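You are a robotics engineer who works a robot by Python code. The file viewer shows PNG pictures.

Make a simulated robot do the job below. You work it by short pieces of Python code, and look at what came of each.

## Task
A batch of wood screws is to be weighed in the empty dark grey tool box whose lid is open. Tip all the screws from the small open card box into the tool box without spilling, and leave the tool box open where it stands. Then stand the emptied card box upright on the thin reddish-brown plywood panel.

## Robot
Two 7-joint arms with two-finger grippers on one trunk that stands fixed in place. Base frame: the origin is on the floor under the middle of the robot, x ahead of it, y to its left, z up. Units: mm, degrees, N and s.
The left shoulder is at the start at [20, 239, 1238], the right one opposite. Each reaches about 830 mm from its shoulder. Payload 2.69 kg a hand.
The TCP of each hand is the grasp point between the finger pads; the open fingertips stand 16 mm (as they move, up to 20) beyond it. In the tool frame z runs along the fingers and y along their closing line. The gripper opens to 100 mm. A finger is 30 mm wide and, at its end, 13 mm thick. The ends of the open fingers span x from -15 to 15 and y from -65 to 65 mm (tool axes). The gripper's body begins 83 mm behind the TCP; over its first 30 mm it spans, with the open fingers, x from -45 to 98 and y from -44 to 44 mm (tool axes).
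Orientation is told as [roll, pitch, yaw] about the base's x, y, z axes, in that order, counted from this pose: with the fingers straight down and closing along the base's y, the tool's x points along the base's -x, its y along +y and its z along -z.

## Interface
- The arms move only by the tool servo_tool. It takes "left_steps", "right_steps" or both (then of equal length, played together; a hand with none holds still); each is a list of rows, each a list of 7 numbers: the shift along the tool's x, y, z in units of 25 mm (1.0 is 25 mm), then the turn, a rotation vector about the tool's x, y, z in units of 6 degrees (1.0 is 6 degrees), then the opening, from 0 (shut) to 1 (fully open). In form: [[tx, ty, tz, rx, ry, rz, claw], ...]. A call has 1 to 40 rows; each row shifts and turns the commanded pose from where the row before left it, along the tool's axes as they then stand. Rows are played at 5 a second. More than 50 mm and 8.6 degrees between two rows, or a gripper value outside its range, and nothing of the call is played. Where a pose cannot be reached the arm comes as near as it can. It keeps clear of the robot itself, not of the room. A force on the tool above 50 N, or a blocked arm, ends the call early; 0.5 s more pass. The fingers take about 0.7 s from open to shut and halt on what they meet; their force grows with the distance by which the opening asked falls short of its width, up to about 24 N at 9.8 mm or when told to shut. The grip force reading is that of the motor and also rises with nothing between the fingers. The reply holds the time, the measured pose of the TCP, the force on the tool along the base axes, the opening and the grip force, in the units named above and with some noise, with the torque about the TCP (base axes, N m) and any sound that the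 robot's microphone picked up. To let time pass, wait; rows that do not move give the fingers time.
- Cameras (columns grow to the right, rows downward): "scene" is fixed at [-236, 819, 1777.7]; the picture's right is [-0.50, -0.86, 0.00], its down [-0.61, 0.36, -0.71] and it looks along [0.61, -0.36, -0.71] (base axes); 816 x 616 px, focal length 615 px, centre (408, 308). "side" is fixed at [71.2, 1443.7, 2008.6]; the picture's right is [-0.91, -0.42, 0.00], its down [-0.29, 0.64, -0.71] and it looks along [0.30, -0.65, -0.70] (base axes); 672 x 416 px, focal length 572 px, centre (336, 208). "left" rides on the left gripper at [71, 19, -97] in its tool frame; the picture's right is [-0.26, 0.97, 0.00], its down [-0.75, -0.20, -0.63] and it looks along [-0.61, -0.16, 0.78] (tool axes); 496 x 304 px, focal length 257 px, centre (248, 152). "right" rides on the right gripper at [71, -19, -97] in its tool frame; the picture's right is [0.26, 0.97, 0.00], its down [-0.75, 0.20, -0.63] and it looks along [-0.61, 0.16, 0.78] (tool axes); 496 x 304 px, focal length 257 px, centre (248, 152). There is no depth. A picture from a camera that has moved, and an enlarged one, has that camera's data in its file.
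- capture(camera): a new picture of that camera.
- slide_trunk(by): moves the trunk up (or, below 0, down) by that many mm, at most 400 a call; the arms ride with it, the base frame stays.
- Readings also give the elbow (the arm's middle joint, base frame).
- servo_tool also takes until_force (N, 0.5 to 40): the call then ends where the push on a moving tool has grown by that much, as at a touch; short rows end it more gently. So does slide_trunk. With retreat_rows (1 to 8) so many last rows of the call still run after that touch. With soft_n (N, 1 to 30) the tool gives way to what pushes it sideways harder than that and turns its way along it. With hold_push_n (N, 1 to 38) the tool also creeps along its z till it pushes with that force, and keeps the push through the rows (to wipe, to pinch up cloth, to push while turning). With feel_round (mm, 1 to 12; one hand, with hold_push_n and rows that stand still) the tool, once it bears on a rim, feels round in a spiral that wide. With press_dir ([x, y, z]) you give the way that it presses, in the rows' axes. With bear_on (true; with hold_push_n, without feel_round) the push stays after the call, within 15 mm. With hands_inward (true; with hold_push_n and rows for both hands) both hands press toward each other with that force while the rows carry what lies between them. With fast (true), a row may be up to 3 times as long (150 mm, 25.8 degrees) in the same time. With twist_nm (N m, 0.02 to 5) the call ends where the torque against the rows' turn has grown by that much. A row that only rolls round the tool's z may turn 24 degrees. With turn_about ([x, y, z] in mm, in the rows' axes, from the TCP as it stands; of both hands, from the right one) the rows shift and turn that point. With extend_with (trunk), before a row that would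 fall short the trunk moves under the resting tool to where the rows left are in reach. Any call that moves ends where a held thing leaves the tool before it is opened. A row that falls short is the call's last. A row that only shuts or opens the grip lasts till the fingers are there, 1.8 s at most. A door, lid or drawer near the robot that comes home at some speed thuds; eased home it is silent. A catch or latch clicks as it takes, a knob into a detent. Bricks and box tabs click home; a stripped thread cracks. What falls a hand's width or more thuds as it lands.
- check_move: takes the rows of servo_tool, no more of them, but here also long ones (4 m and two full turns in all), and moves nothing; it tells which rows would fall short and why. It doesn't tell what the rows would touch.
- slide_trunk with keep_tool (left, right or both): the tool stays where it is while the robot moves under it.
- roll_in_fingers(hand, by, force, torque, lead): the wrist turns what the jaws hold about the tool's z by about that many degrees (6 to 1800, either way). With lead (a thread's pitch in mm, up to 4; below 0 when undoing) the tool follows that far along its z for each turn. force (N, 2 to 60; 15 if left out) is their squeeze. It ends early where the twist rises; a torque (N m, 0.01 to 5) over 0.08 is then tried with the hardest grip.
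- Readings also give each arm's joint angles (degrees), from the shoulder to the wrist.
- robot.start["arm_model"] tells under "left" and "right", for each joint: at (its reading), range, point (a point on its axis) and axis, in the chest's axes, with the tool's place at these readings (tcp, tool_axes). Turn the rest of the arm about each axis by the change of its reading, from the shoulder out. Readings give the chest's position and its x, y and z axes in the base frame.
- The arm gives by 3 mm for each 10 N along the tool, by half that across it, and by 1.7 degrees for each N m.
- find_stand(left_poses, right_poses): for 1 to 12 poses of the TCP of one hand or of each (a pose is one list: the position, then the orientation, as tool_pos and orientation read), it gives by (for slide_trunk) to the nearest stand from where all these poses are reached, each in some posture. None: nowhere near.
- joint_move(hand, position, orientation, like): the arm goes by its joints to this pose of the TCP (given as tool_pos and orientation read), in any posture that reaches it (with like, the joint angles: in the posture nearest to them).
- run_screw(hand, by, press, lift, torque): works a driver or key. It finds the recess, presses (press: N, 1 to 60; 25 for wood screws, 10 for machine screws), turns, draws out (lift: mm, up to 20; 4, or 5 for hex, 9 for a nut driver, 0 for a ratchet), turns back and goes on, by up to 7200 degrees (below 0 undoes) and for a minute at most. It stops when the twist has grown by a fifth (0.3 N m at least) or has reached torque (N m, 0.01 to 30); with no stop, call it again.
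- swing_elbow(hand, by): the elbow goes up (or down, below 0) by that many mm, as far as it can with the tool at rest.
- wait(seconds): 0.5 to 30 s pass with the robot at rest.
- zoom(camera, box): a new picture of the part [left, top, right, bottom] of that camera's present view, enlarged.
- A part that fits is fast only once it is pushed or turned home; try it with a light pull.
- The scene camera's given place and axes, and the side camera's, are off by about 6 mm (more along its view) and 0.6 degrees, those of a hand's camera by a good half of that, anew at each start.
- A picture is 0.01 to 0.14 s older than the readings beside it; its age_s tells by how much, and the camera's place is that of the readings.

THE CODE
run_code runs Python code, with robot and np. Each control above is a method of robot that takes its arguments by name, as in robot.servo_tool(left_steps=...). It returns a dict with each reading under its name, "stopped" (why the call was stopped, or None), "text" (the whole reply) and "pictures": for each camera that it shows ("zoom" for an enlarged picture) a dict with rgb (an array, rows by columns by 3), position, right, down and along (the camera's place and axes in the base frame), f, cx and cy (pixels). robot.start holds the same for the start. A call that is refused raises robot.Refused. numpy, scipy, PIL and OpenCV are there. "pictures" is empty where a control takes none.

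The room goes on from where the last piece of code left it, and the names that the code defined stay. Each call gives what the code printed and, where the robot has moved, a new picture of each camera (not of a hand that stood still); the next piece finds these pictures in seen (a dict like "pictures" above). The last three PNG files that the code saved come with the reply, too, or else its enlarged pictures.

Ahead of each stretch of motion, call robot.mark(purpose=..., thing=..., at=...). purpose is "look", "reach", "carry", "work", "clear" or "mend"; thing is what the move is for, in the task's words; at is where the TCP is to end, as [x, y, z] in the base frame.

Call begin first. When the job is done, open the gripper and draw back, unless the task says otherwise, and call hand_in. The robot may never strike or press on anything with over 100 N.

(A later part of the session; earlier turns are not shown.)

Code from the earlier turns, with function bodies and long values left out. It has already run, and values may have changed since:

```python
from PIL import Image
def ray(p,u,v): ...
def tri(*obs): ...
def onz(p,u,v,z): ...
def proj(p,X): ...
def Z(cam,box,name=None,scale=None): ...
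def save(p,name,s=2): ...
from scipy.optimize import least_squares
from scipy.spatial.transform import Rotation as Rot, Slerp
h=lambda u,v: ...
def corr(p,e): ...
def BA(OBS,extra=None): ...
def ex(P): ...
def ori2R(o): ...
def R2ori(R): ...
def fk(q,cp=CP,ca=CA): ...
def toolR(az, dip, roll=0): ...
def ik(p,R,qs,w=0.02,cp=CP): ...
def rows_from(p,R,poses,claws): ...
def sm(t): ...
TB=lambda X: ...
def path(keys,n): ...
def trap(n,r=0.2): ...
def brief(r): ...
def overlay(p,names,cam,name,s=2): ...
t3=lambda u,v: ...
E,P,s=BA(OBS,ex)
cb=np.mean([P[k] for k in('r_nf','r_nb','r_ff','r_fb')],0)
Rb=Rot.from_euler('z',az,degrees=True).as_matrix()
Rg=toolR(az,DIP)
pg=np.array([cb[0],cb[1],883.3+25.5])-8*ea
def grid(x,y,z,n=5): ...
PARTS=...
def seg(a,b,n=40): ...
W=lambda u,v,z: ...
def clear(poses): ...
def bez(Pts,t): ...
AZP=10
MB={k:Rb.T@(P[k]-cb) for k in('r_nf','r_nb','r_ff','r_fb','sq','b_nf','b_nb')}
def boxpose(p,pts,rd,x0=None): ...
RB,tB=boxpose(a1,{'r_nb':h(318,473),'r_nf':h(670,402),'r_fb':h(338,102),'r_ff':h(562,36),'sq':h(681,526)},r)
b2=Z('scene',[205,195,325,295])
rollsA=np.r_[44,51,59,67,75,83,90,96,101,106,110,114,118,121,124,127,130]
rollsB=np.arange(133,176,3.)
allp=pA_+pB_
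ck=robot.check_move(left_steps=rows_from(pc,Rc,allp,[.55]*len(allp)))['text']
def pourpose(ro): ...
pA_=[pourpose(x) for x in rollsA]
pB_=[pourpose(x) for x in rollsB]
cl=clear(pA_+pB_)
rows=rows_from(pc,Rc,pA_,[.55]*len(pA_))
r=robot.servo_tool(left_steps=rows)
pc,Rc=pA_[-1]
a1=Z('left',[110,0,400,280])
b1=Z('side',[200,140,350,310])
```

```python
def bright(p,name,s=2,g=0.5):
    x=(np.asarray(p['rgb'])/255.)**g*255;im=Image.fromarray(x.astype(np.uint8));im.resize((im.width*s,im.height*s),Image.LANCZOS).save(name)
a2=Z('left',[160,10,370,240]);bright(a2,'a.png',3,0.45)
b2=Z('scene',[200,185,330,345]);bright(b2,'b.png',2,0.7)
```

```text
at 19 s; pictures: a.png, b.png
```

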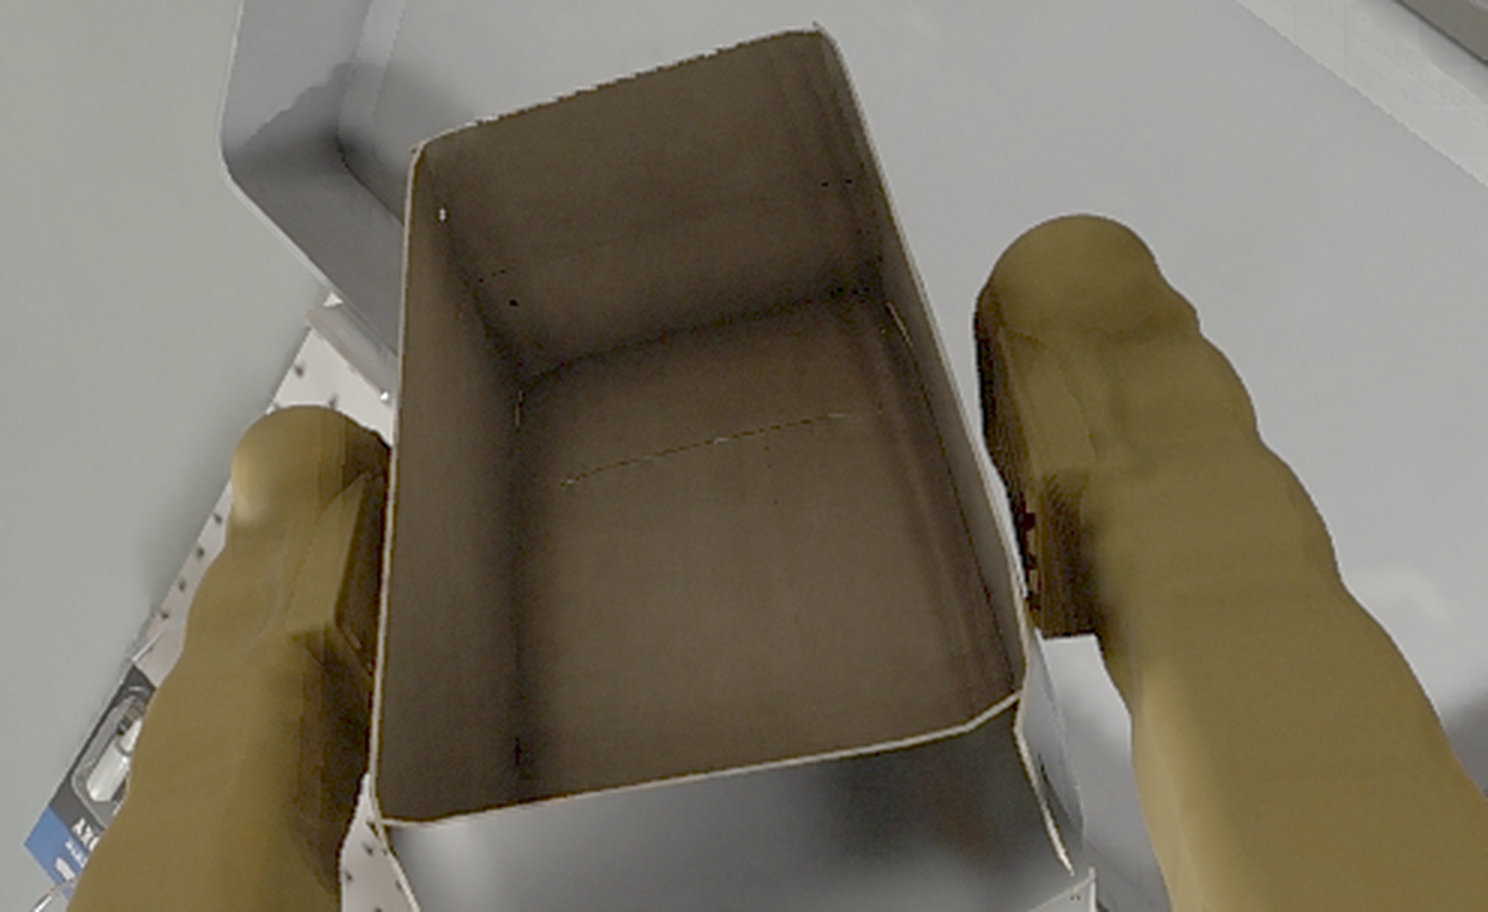

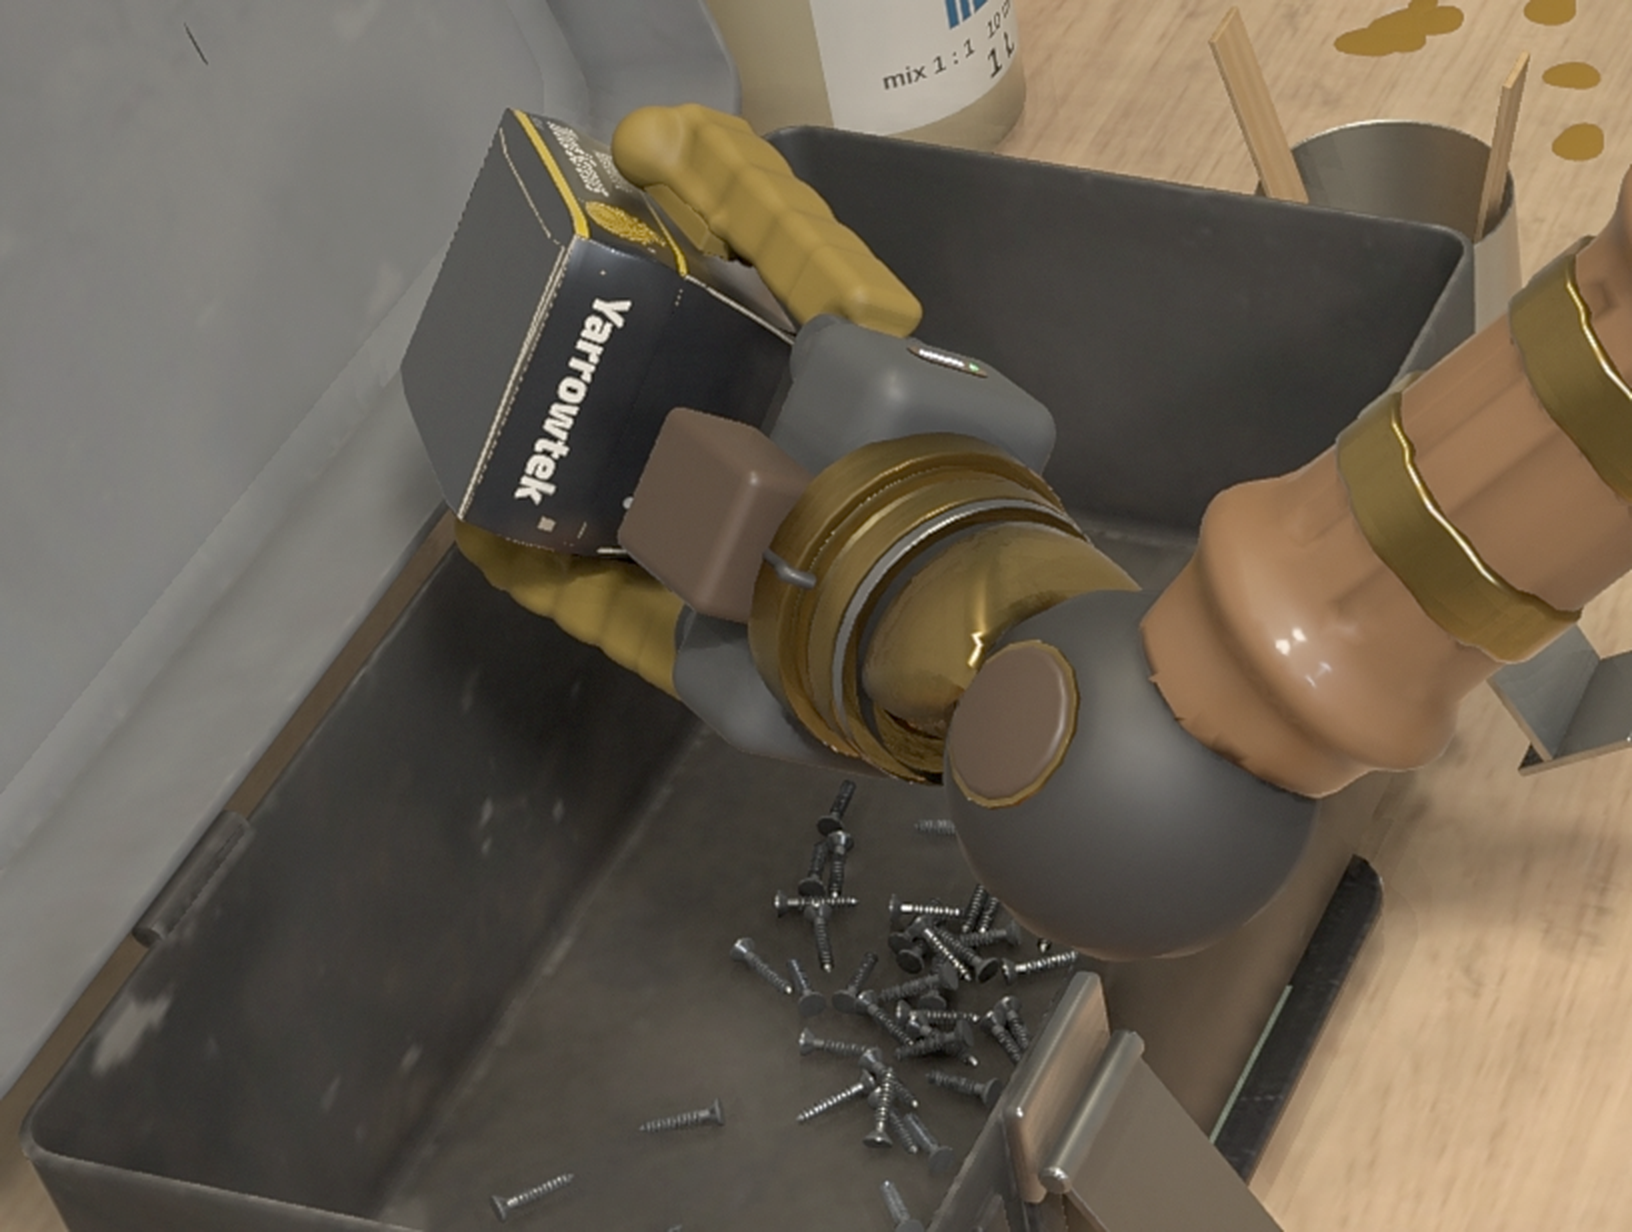

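```python
pB_=[pourpose(x) for x in (133,138,144,150,155,159,161)]
robot.mark(purpose='work',thing='screws tipped from the card box into the tool box',at=[float(x) for x in pB_[-1][0]])
r=robot.servo_tool(left_steps=rows_from(pc,Rc,pB_,[.55]*len(pB_)));brief(r)
pc,Rc=pB_[-1]
a1=Z('left',[110,0,400,280]);bright(a1,'a.png',2,0.5)
b1=Z('side',[200,140,350,310]);save(b1,'b.png',2)
```

```text
{'stopped': None, 'time_s': 20.7, 'left_tool_pos': [623.6, 645.7, 1140.1], 'left_orientation': [-79.1, -70.4, 89.7], 'left_ft_force': [0.7, -0.1, -6.5], 'left_ft_torque': [-0.02, 0.07, 0.0], 'left_opening': 72.7, 'left_grasp_force': 23.4, 'left_joint angles': [115.8, 26.9, -38.9, 71.5, 147.0, -61.7, -116.9], 'left_elbow': [279.6, 402.2, 1338.0], "left joints allow a turn about the tool's z of": [70.0, -330.0], 'chest position': [20.8, 0.5, 1236.4]}
at 21 s; pictures: scene, left, side, a.png, b.png
```

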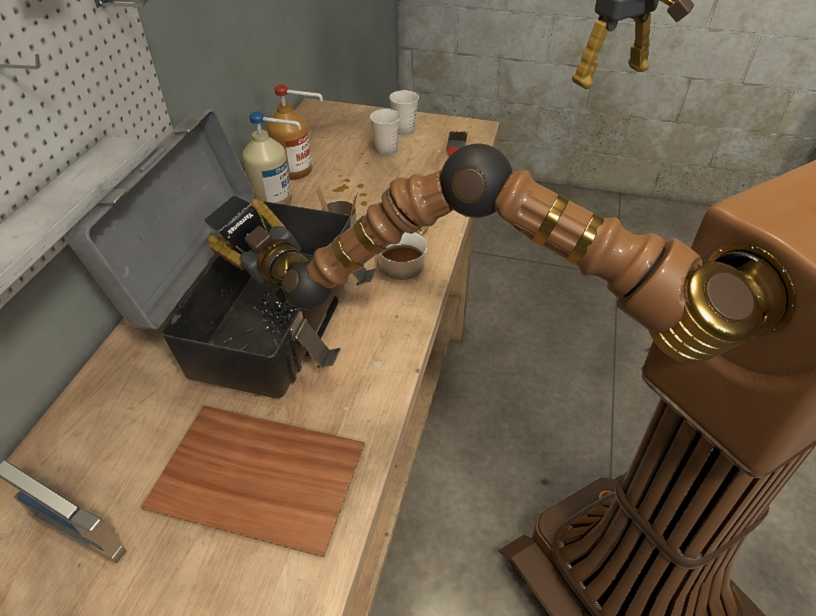

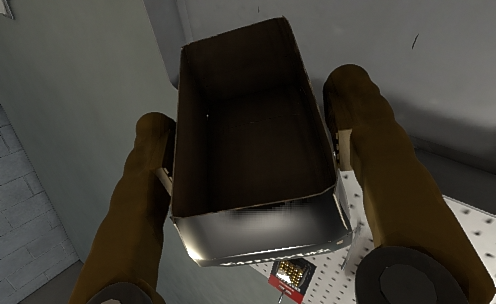

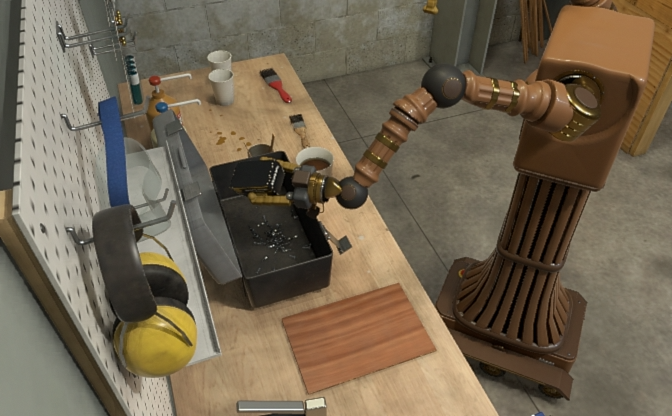

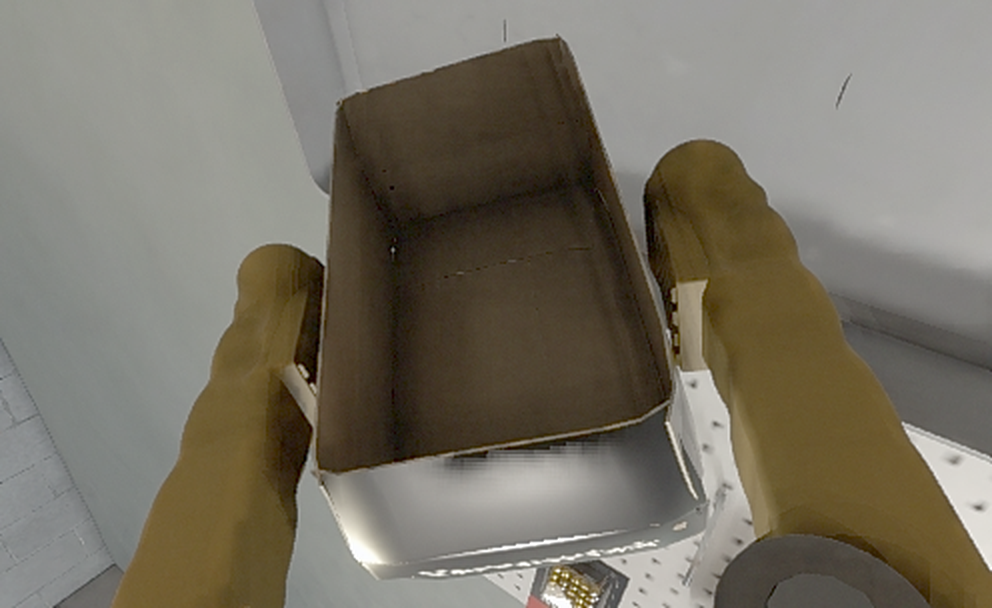

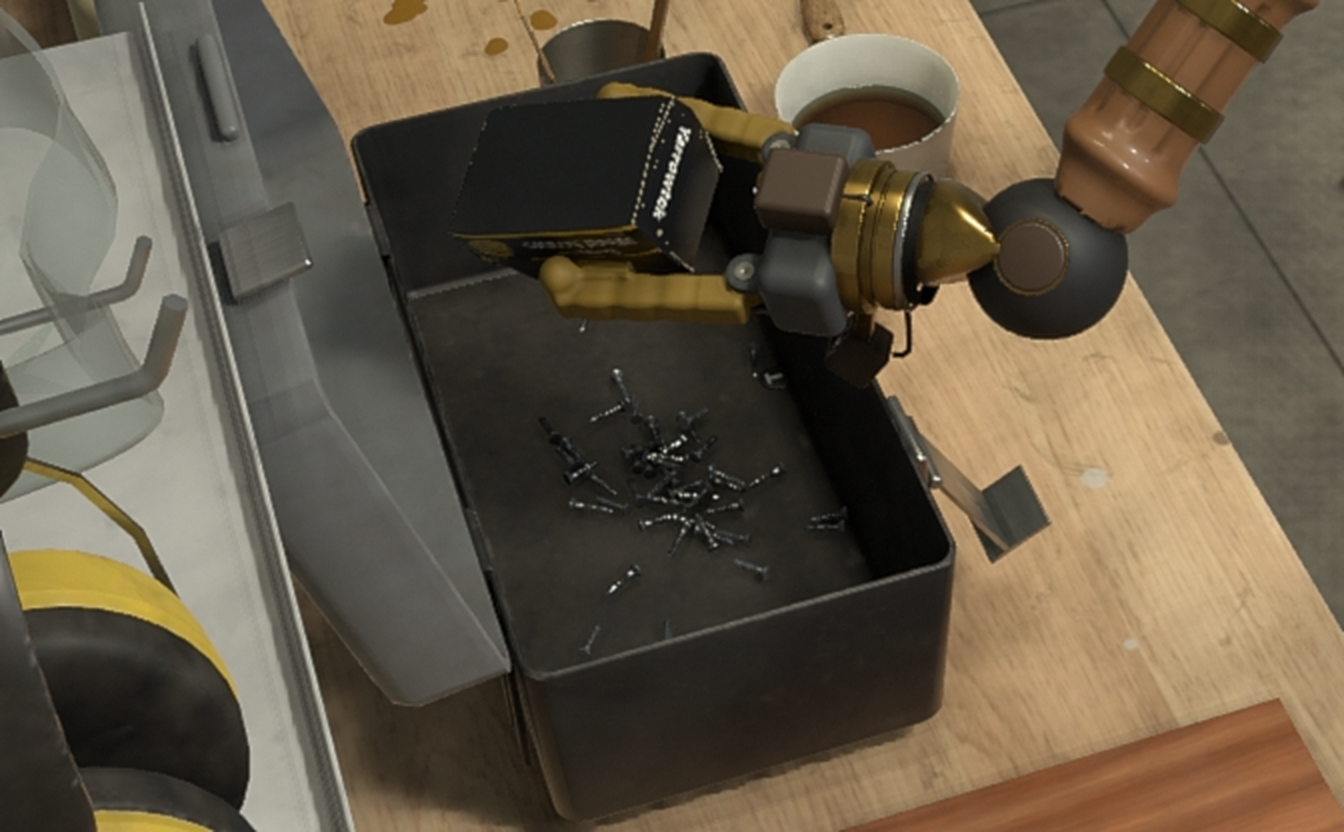

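```python
plc=np.mean([P['ply%d'%i] for i in range(4)],0)
AZD=12
Rbox=Rot.from_euler('z',AZD,degrees=True).as_matrix()
Rd=Rbox@RB.T
pd=np.array([plc[0],plc[1],plc[2]+53])-Rd@tB
print(plc,pd,R2ori(Rd),R2ori(toolR(AZD,18.5)))
ph=pd+[0,0,25]
back=[];n=27
tp=trap(n,0.25);tr=np.r_[trap(23,0.15),np.ones(n-23)]
corrR=Rot.from_matrix(toolR(AZD,18.5).T@Rd).as_rotvec()
for i in range(n):
    t=tp[i]**1.5;s=tr[i]
    p=bez([pc,pc+[-90,35,0],[ph[0]+10,ph[1]-5,1150],ph],t)
    back.append((p,toolR(AZP+(AZD-AZP)*s,3.6+(18.5-3.6)*s,161*(1-s))@Rot.from_rotvec(corrR*s).as_matrix()))
cl=clear(back);print(cl)
rows=rows_from(pc,Rc,back,[.55]*n);print(max(np.linalg.norm(x[:3])*25 for x in rows),max(np.linalg.norm(x[3:6])*6 for x in rows))
ck=robot.check_move(left_steps=rows_from(pc,Rc,back+[(pd,Rd),(pd-Rd[:,2]*100+[0,0,40],Rd)],[.55]*(n+2)))['text'];print(ck)
if 'every row' in ck and min(v[0] for v in cl.values())>=14:
    robot.mark(purpose='carry',thing='emptied card box to the plywood panel',at=[float(x) for x in pd])
    r=robot.servo_tool(left_steps=rows);brief(r)
    pc,Rc=back[-1]
    a1=Z('left',[110,0,400,280]);save(a1,'a.png',2)
    b1=Z('side',[300,270,440,380]);save(b1,'b.png',2)
```

```text
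[332.05 770.87 888.26] [322.65 771.2  918.39] [   1.11   71.59 -168.05] [   0.    71.5 -168. ]
{('box', 'lid'): (39, 1), ('cam', 'rim'): (17, 0), ('cam', 'latch'): (28, 2), ('box', 'rim'): (27, 18), ('fing', 'rim'): (38, 17)}
27.863548900756253 8.029933735851284
every row is in reach
{'stopped': None, 'time_s': 27.4, 'left_tool_pos': [323.0, 768.5, 941.4], 'left_orientation': [1.2, 71.6, -168.0], 'left_ft_force': [-0.4, 0.0, -6.0], 'left_ft_torque': [0.01, 0.05, -0.04], 'left_opening': 72.7, 'left_grasp_force': 23.6, 'left_joint angles': [144.5, 81.5, -44.0, 66.5, 90.5, -57.8, 32.0], 'left_elbow': [50.8, 560.3, 1246.4], "left joints allow a turn about the tool's z of": [200.0, -140.0], 'chest position': [20.4, 0.3, 1237.1]}
at 27 s; pictures: scene, left, side, a.png, b.png
```

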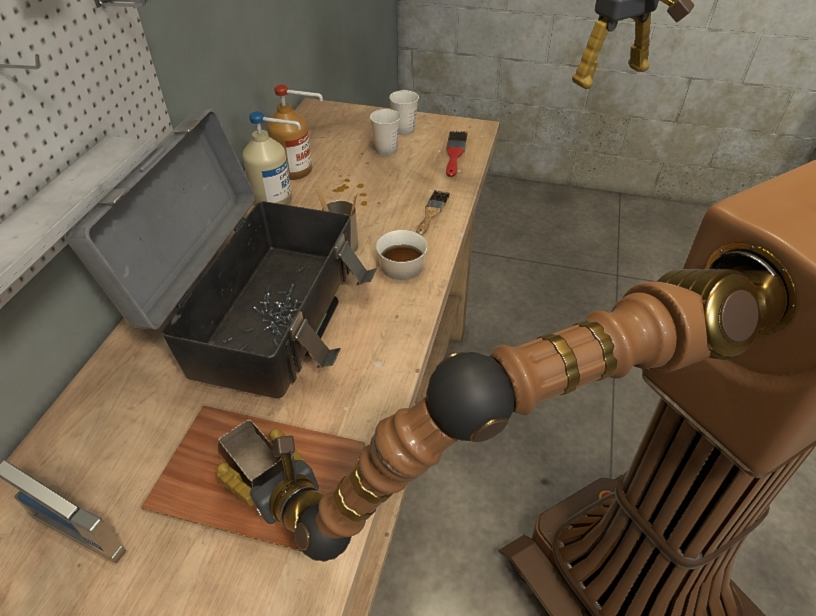

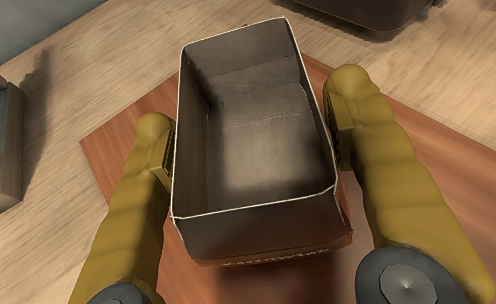

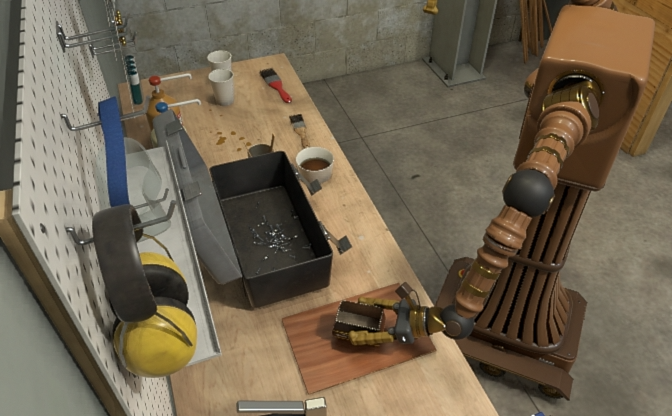

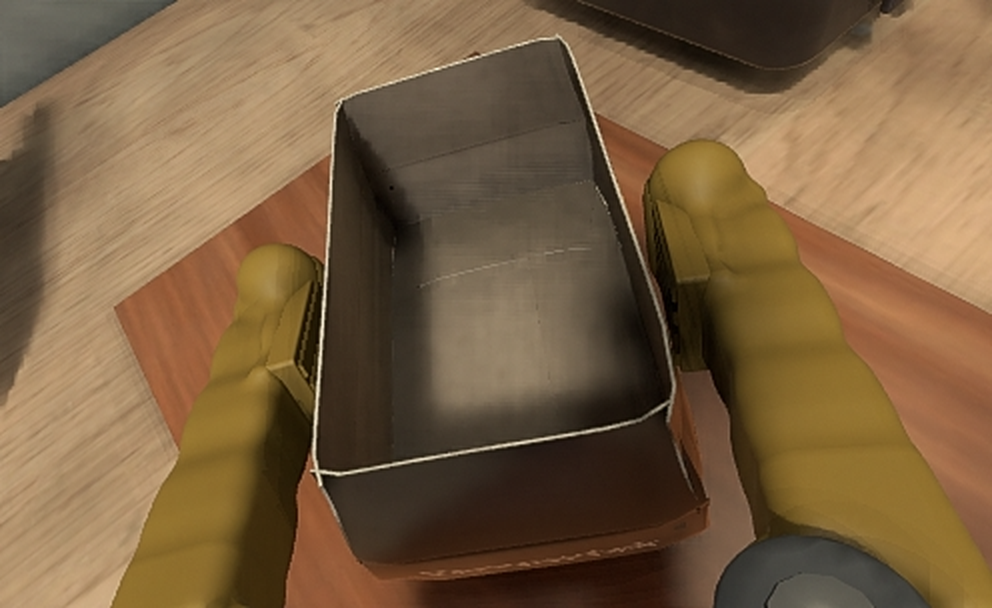

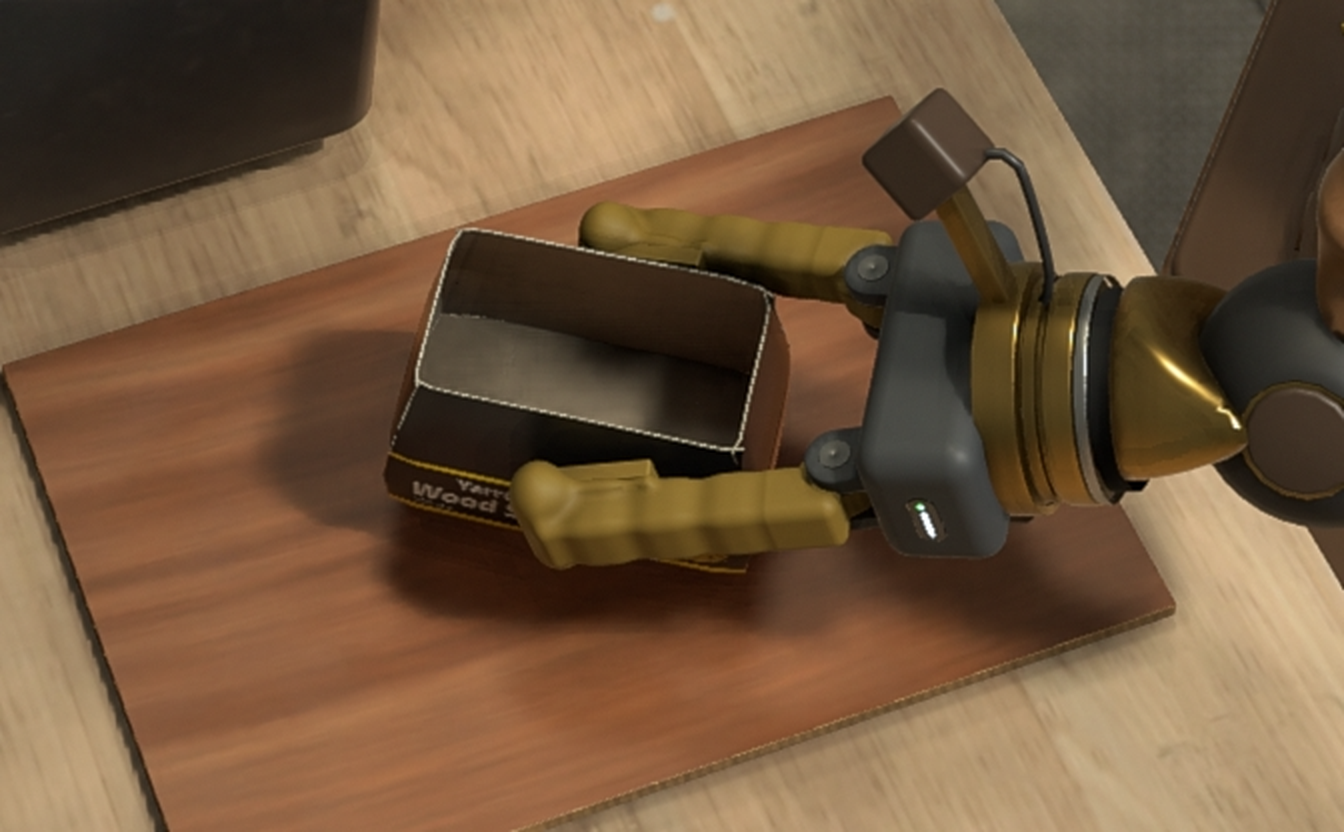

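```python
dz=[4,5,5,4,3,2,2,2,2,1.5]
rows=[[*map(float,Rc.T@np.array([0,0,-d])/25),0,0,0,.55] for d in dz]
r=robot.servo_tool(left_steps=rows,until_force=5);print(r['text'])
```

```text
time_s: 29.5
left_tool_pos: [323.7, 769.8, 919.8]
left_orientation: [0.1, 71.4, -169.1]
left_ft_force: [1.2, 0.9, -3.0]
left_ft_torque: [0.1, 0.14, 0.0]
left_opening: 72.3
left_grasp_force: 23.5
left_joint angles: [144.1, 87.2, -37.2, 62.6, 83.6, -53.6, 32.1]
left_elbow: [37.9, 564.2, 1223.9]
right_tool_pos: [427.1, 58.3, 1357.0]
right_orientation: [-0.2, 0.1, 0.0]
right_ft_force: [-0.5, -0.1, -0.1]
right_ft_torque: [0.01, -0.01, 0.02]
right_opening: 99.8
right_grasp_force: 0.0
right_joint angles: [151.5, -15.3, 42.2, 50.3, -9.4, -98.1, 42.4]
right_elbow: [186.5, -134.3, 1496.2]
left joints allow a turn about the tool's z of: [200.0, -130.0]
trunk travel left (down, up): [-464.0, 226.0]
chest position: [20.3, 0.1, 1237.1]
chest axes: [[0.9999, 0.0, -0.0173], [0.0, 1.0, -0.0005], [0.0173, 0.0005, 0.9999]]
stopped in row 8 (left hand): the force on the tool changed by as much as was asked; the commanded pose now lies on the row's line, as far along as the tool got
at 29 s; pictures: scene, left, side
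```

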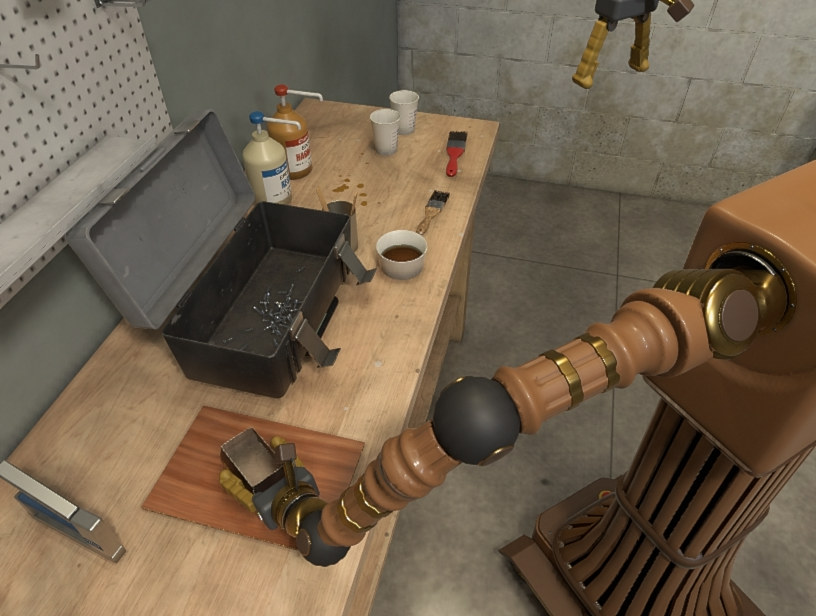

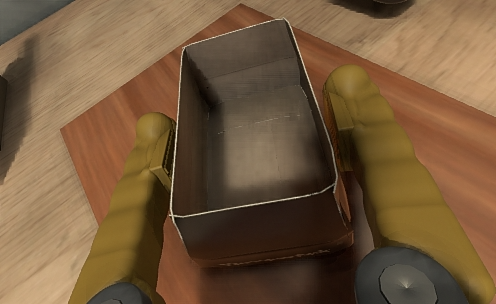

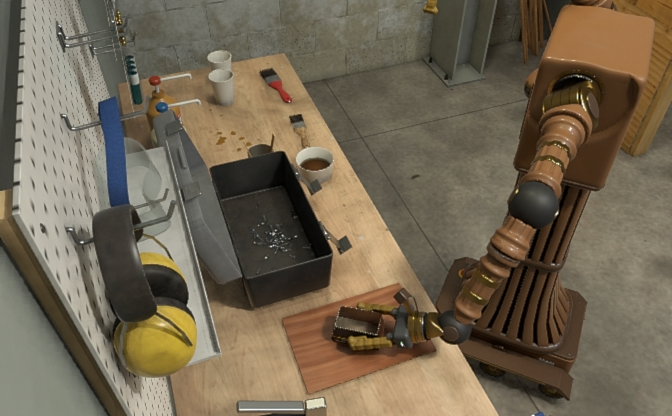

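```python
pc=np.array(r['left_tool_pos']);Rc=ori2R(r['left_orientation'])
fw=Rbox[:,0];pe=pc-fw*75+[0,0,150]
ret=[(pc,Rc)]*4+[(bez([pc,pc-fw*25+[0,0,50],pe],t),Rc) for t in trap(9,0.35)]
rows=rows_from(pc,Rc,ret,[0.74,0.85,0.98,1]+[1]*9)
ck=robot.check_move(left_steps=rows)['text'];print(ck)
if 'every row' in ck:
    robot.mark(purpose='clear',thing='emptied card box on the plywood panel',at=[float(x) for x in pe])
    r=robot.servo_tool(left_steps=rows);brief(r)
    save(Z('side',[270,270,450,400]),'a.png',2);save(Z('scene',[130,170,480,420]),'b.png',2);save(Z('side',[190,120,420,320]),'c.png',2)
```

```text
every row is in reach
{'stopped': None, 'time_s': 33.5, 'left_tool_pos': [250.1, 755.1, 1070.2], 'left_orientation': [1.5, 71.3, -167.9], 'left_ft_force': [0.1, -0.3, 0.5], 'left_ft_torque': [-0.01, 0.01, 0.02], 'left_opening': 98.1, 'left_grasp_force': 0.0, 'left_joint angles': [151.4, 58.4, -78.6, 87.1, 103.9, -82.0, 36.9], 'left_elbow': [93.6, 525.9, 1359.9], "left joints allow a turn about the tool's z of": [240.0, -130.0], 'chest position': [20.9, -0.5, 1237.3]}
at 34 s; pictures: scene, left, side, a.png, b.png, c.png
```

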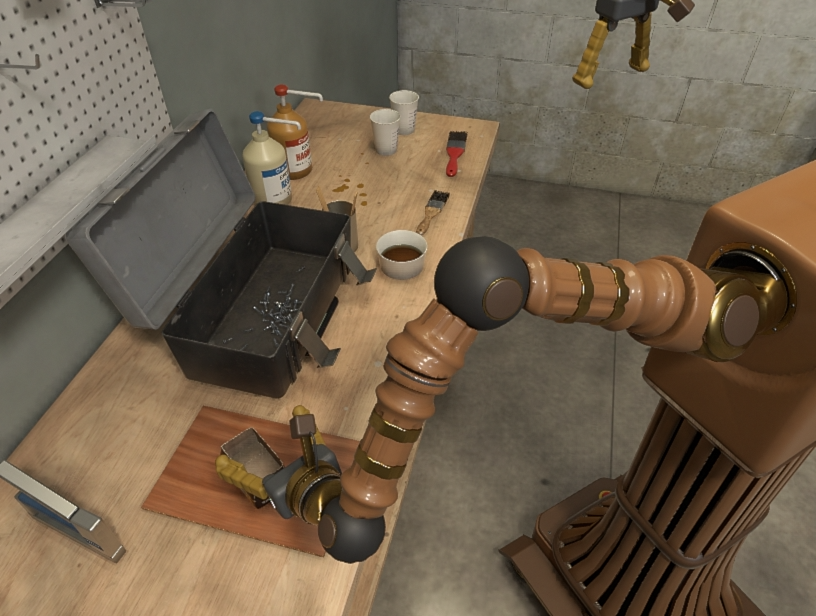

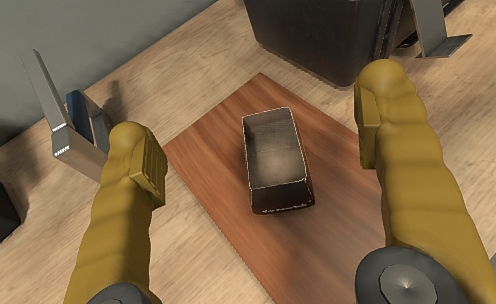

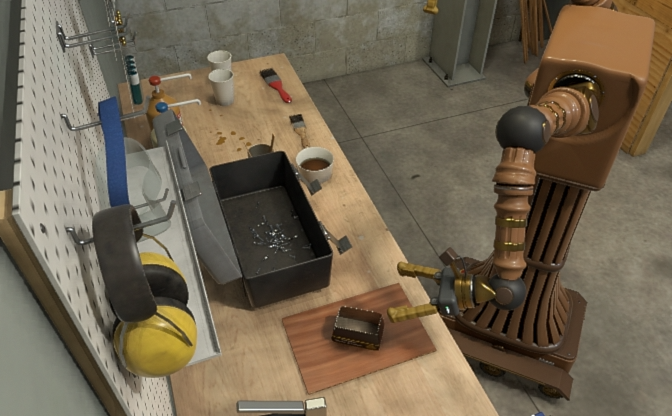

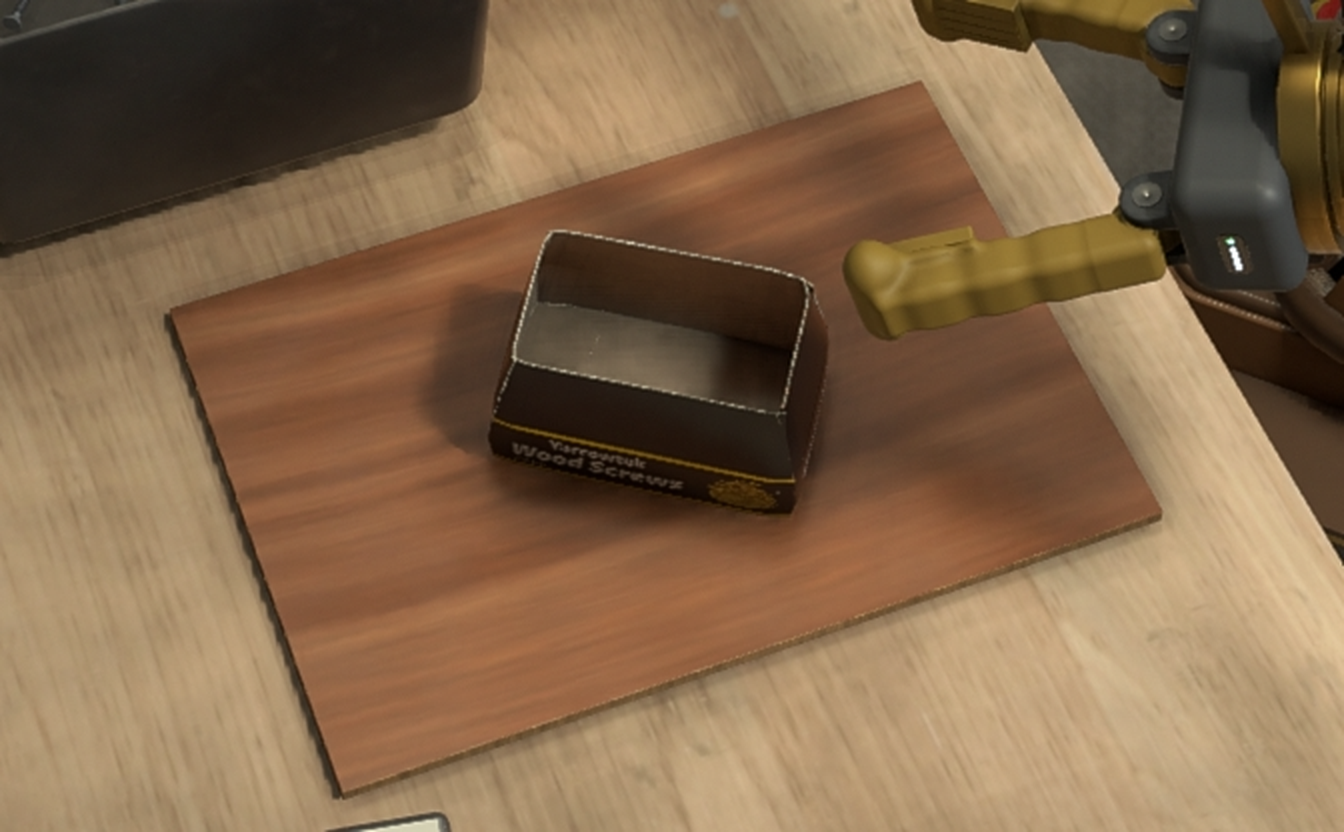

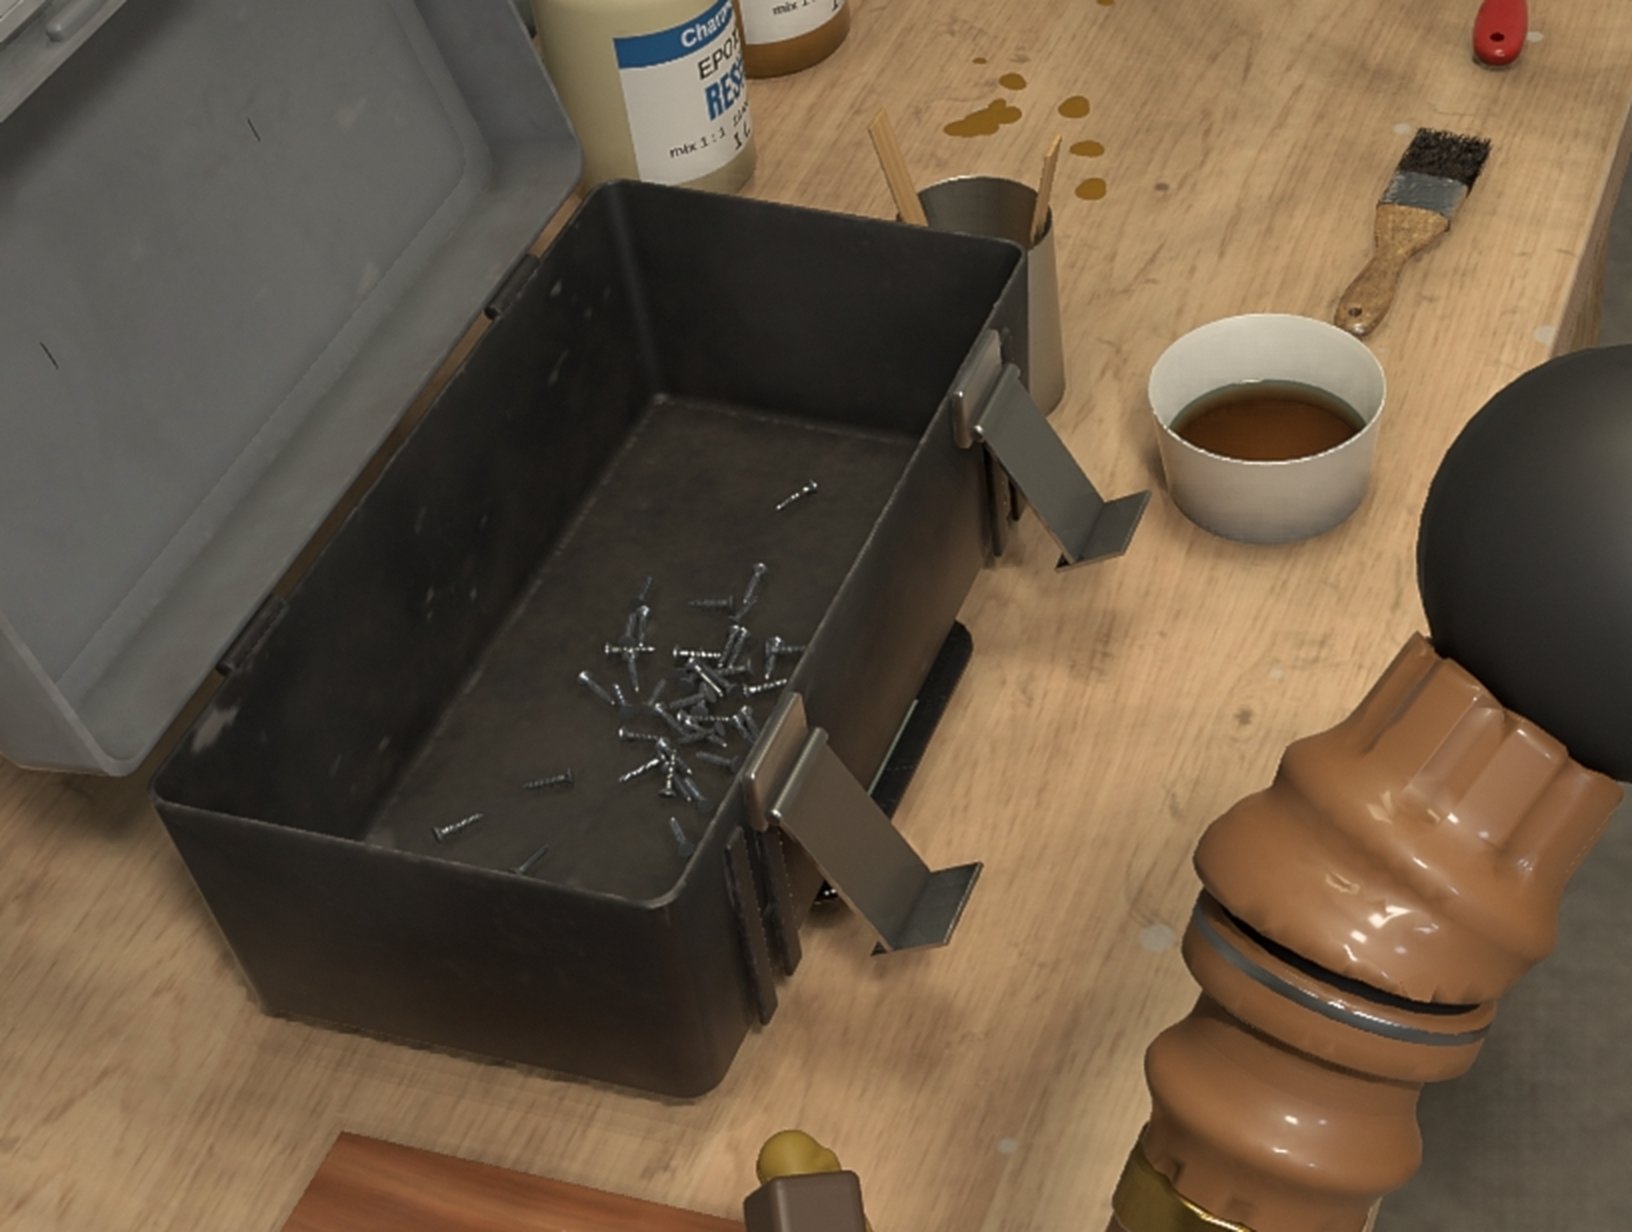

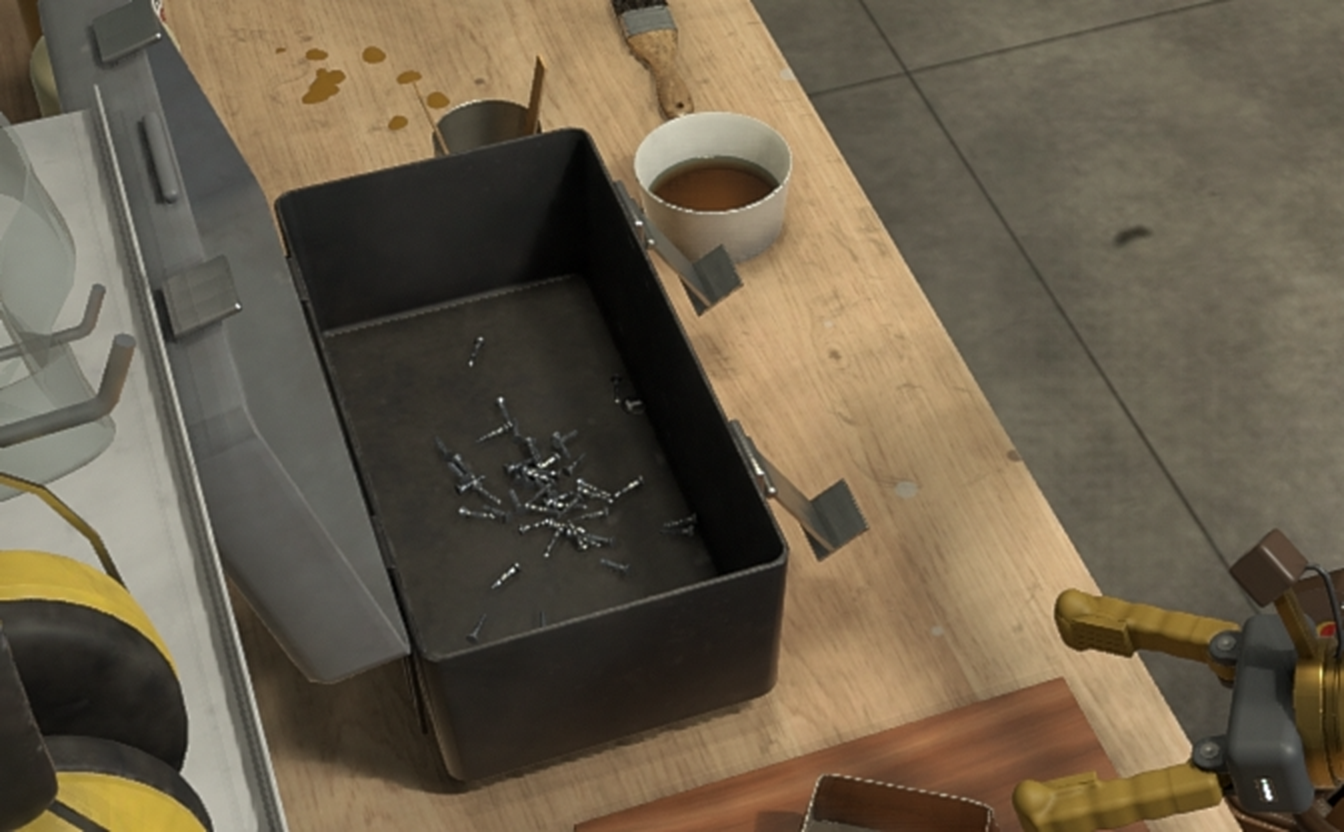

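Request:
hand_in()

```text
Handed in.
```

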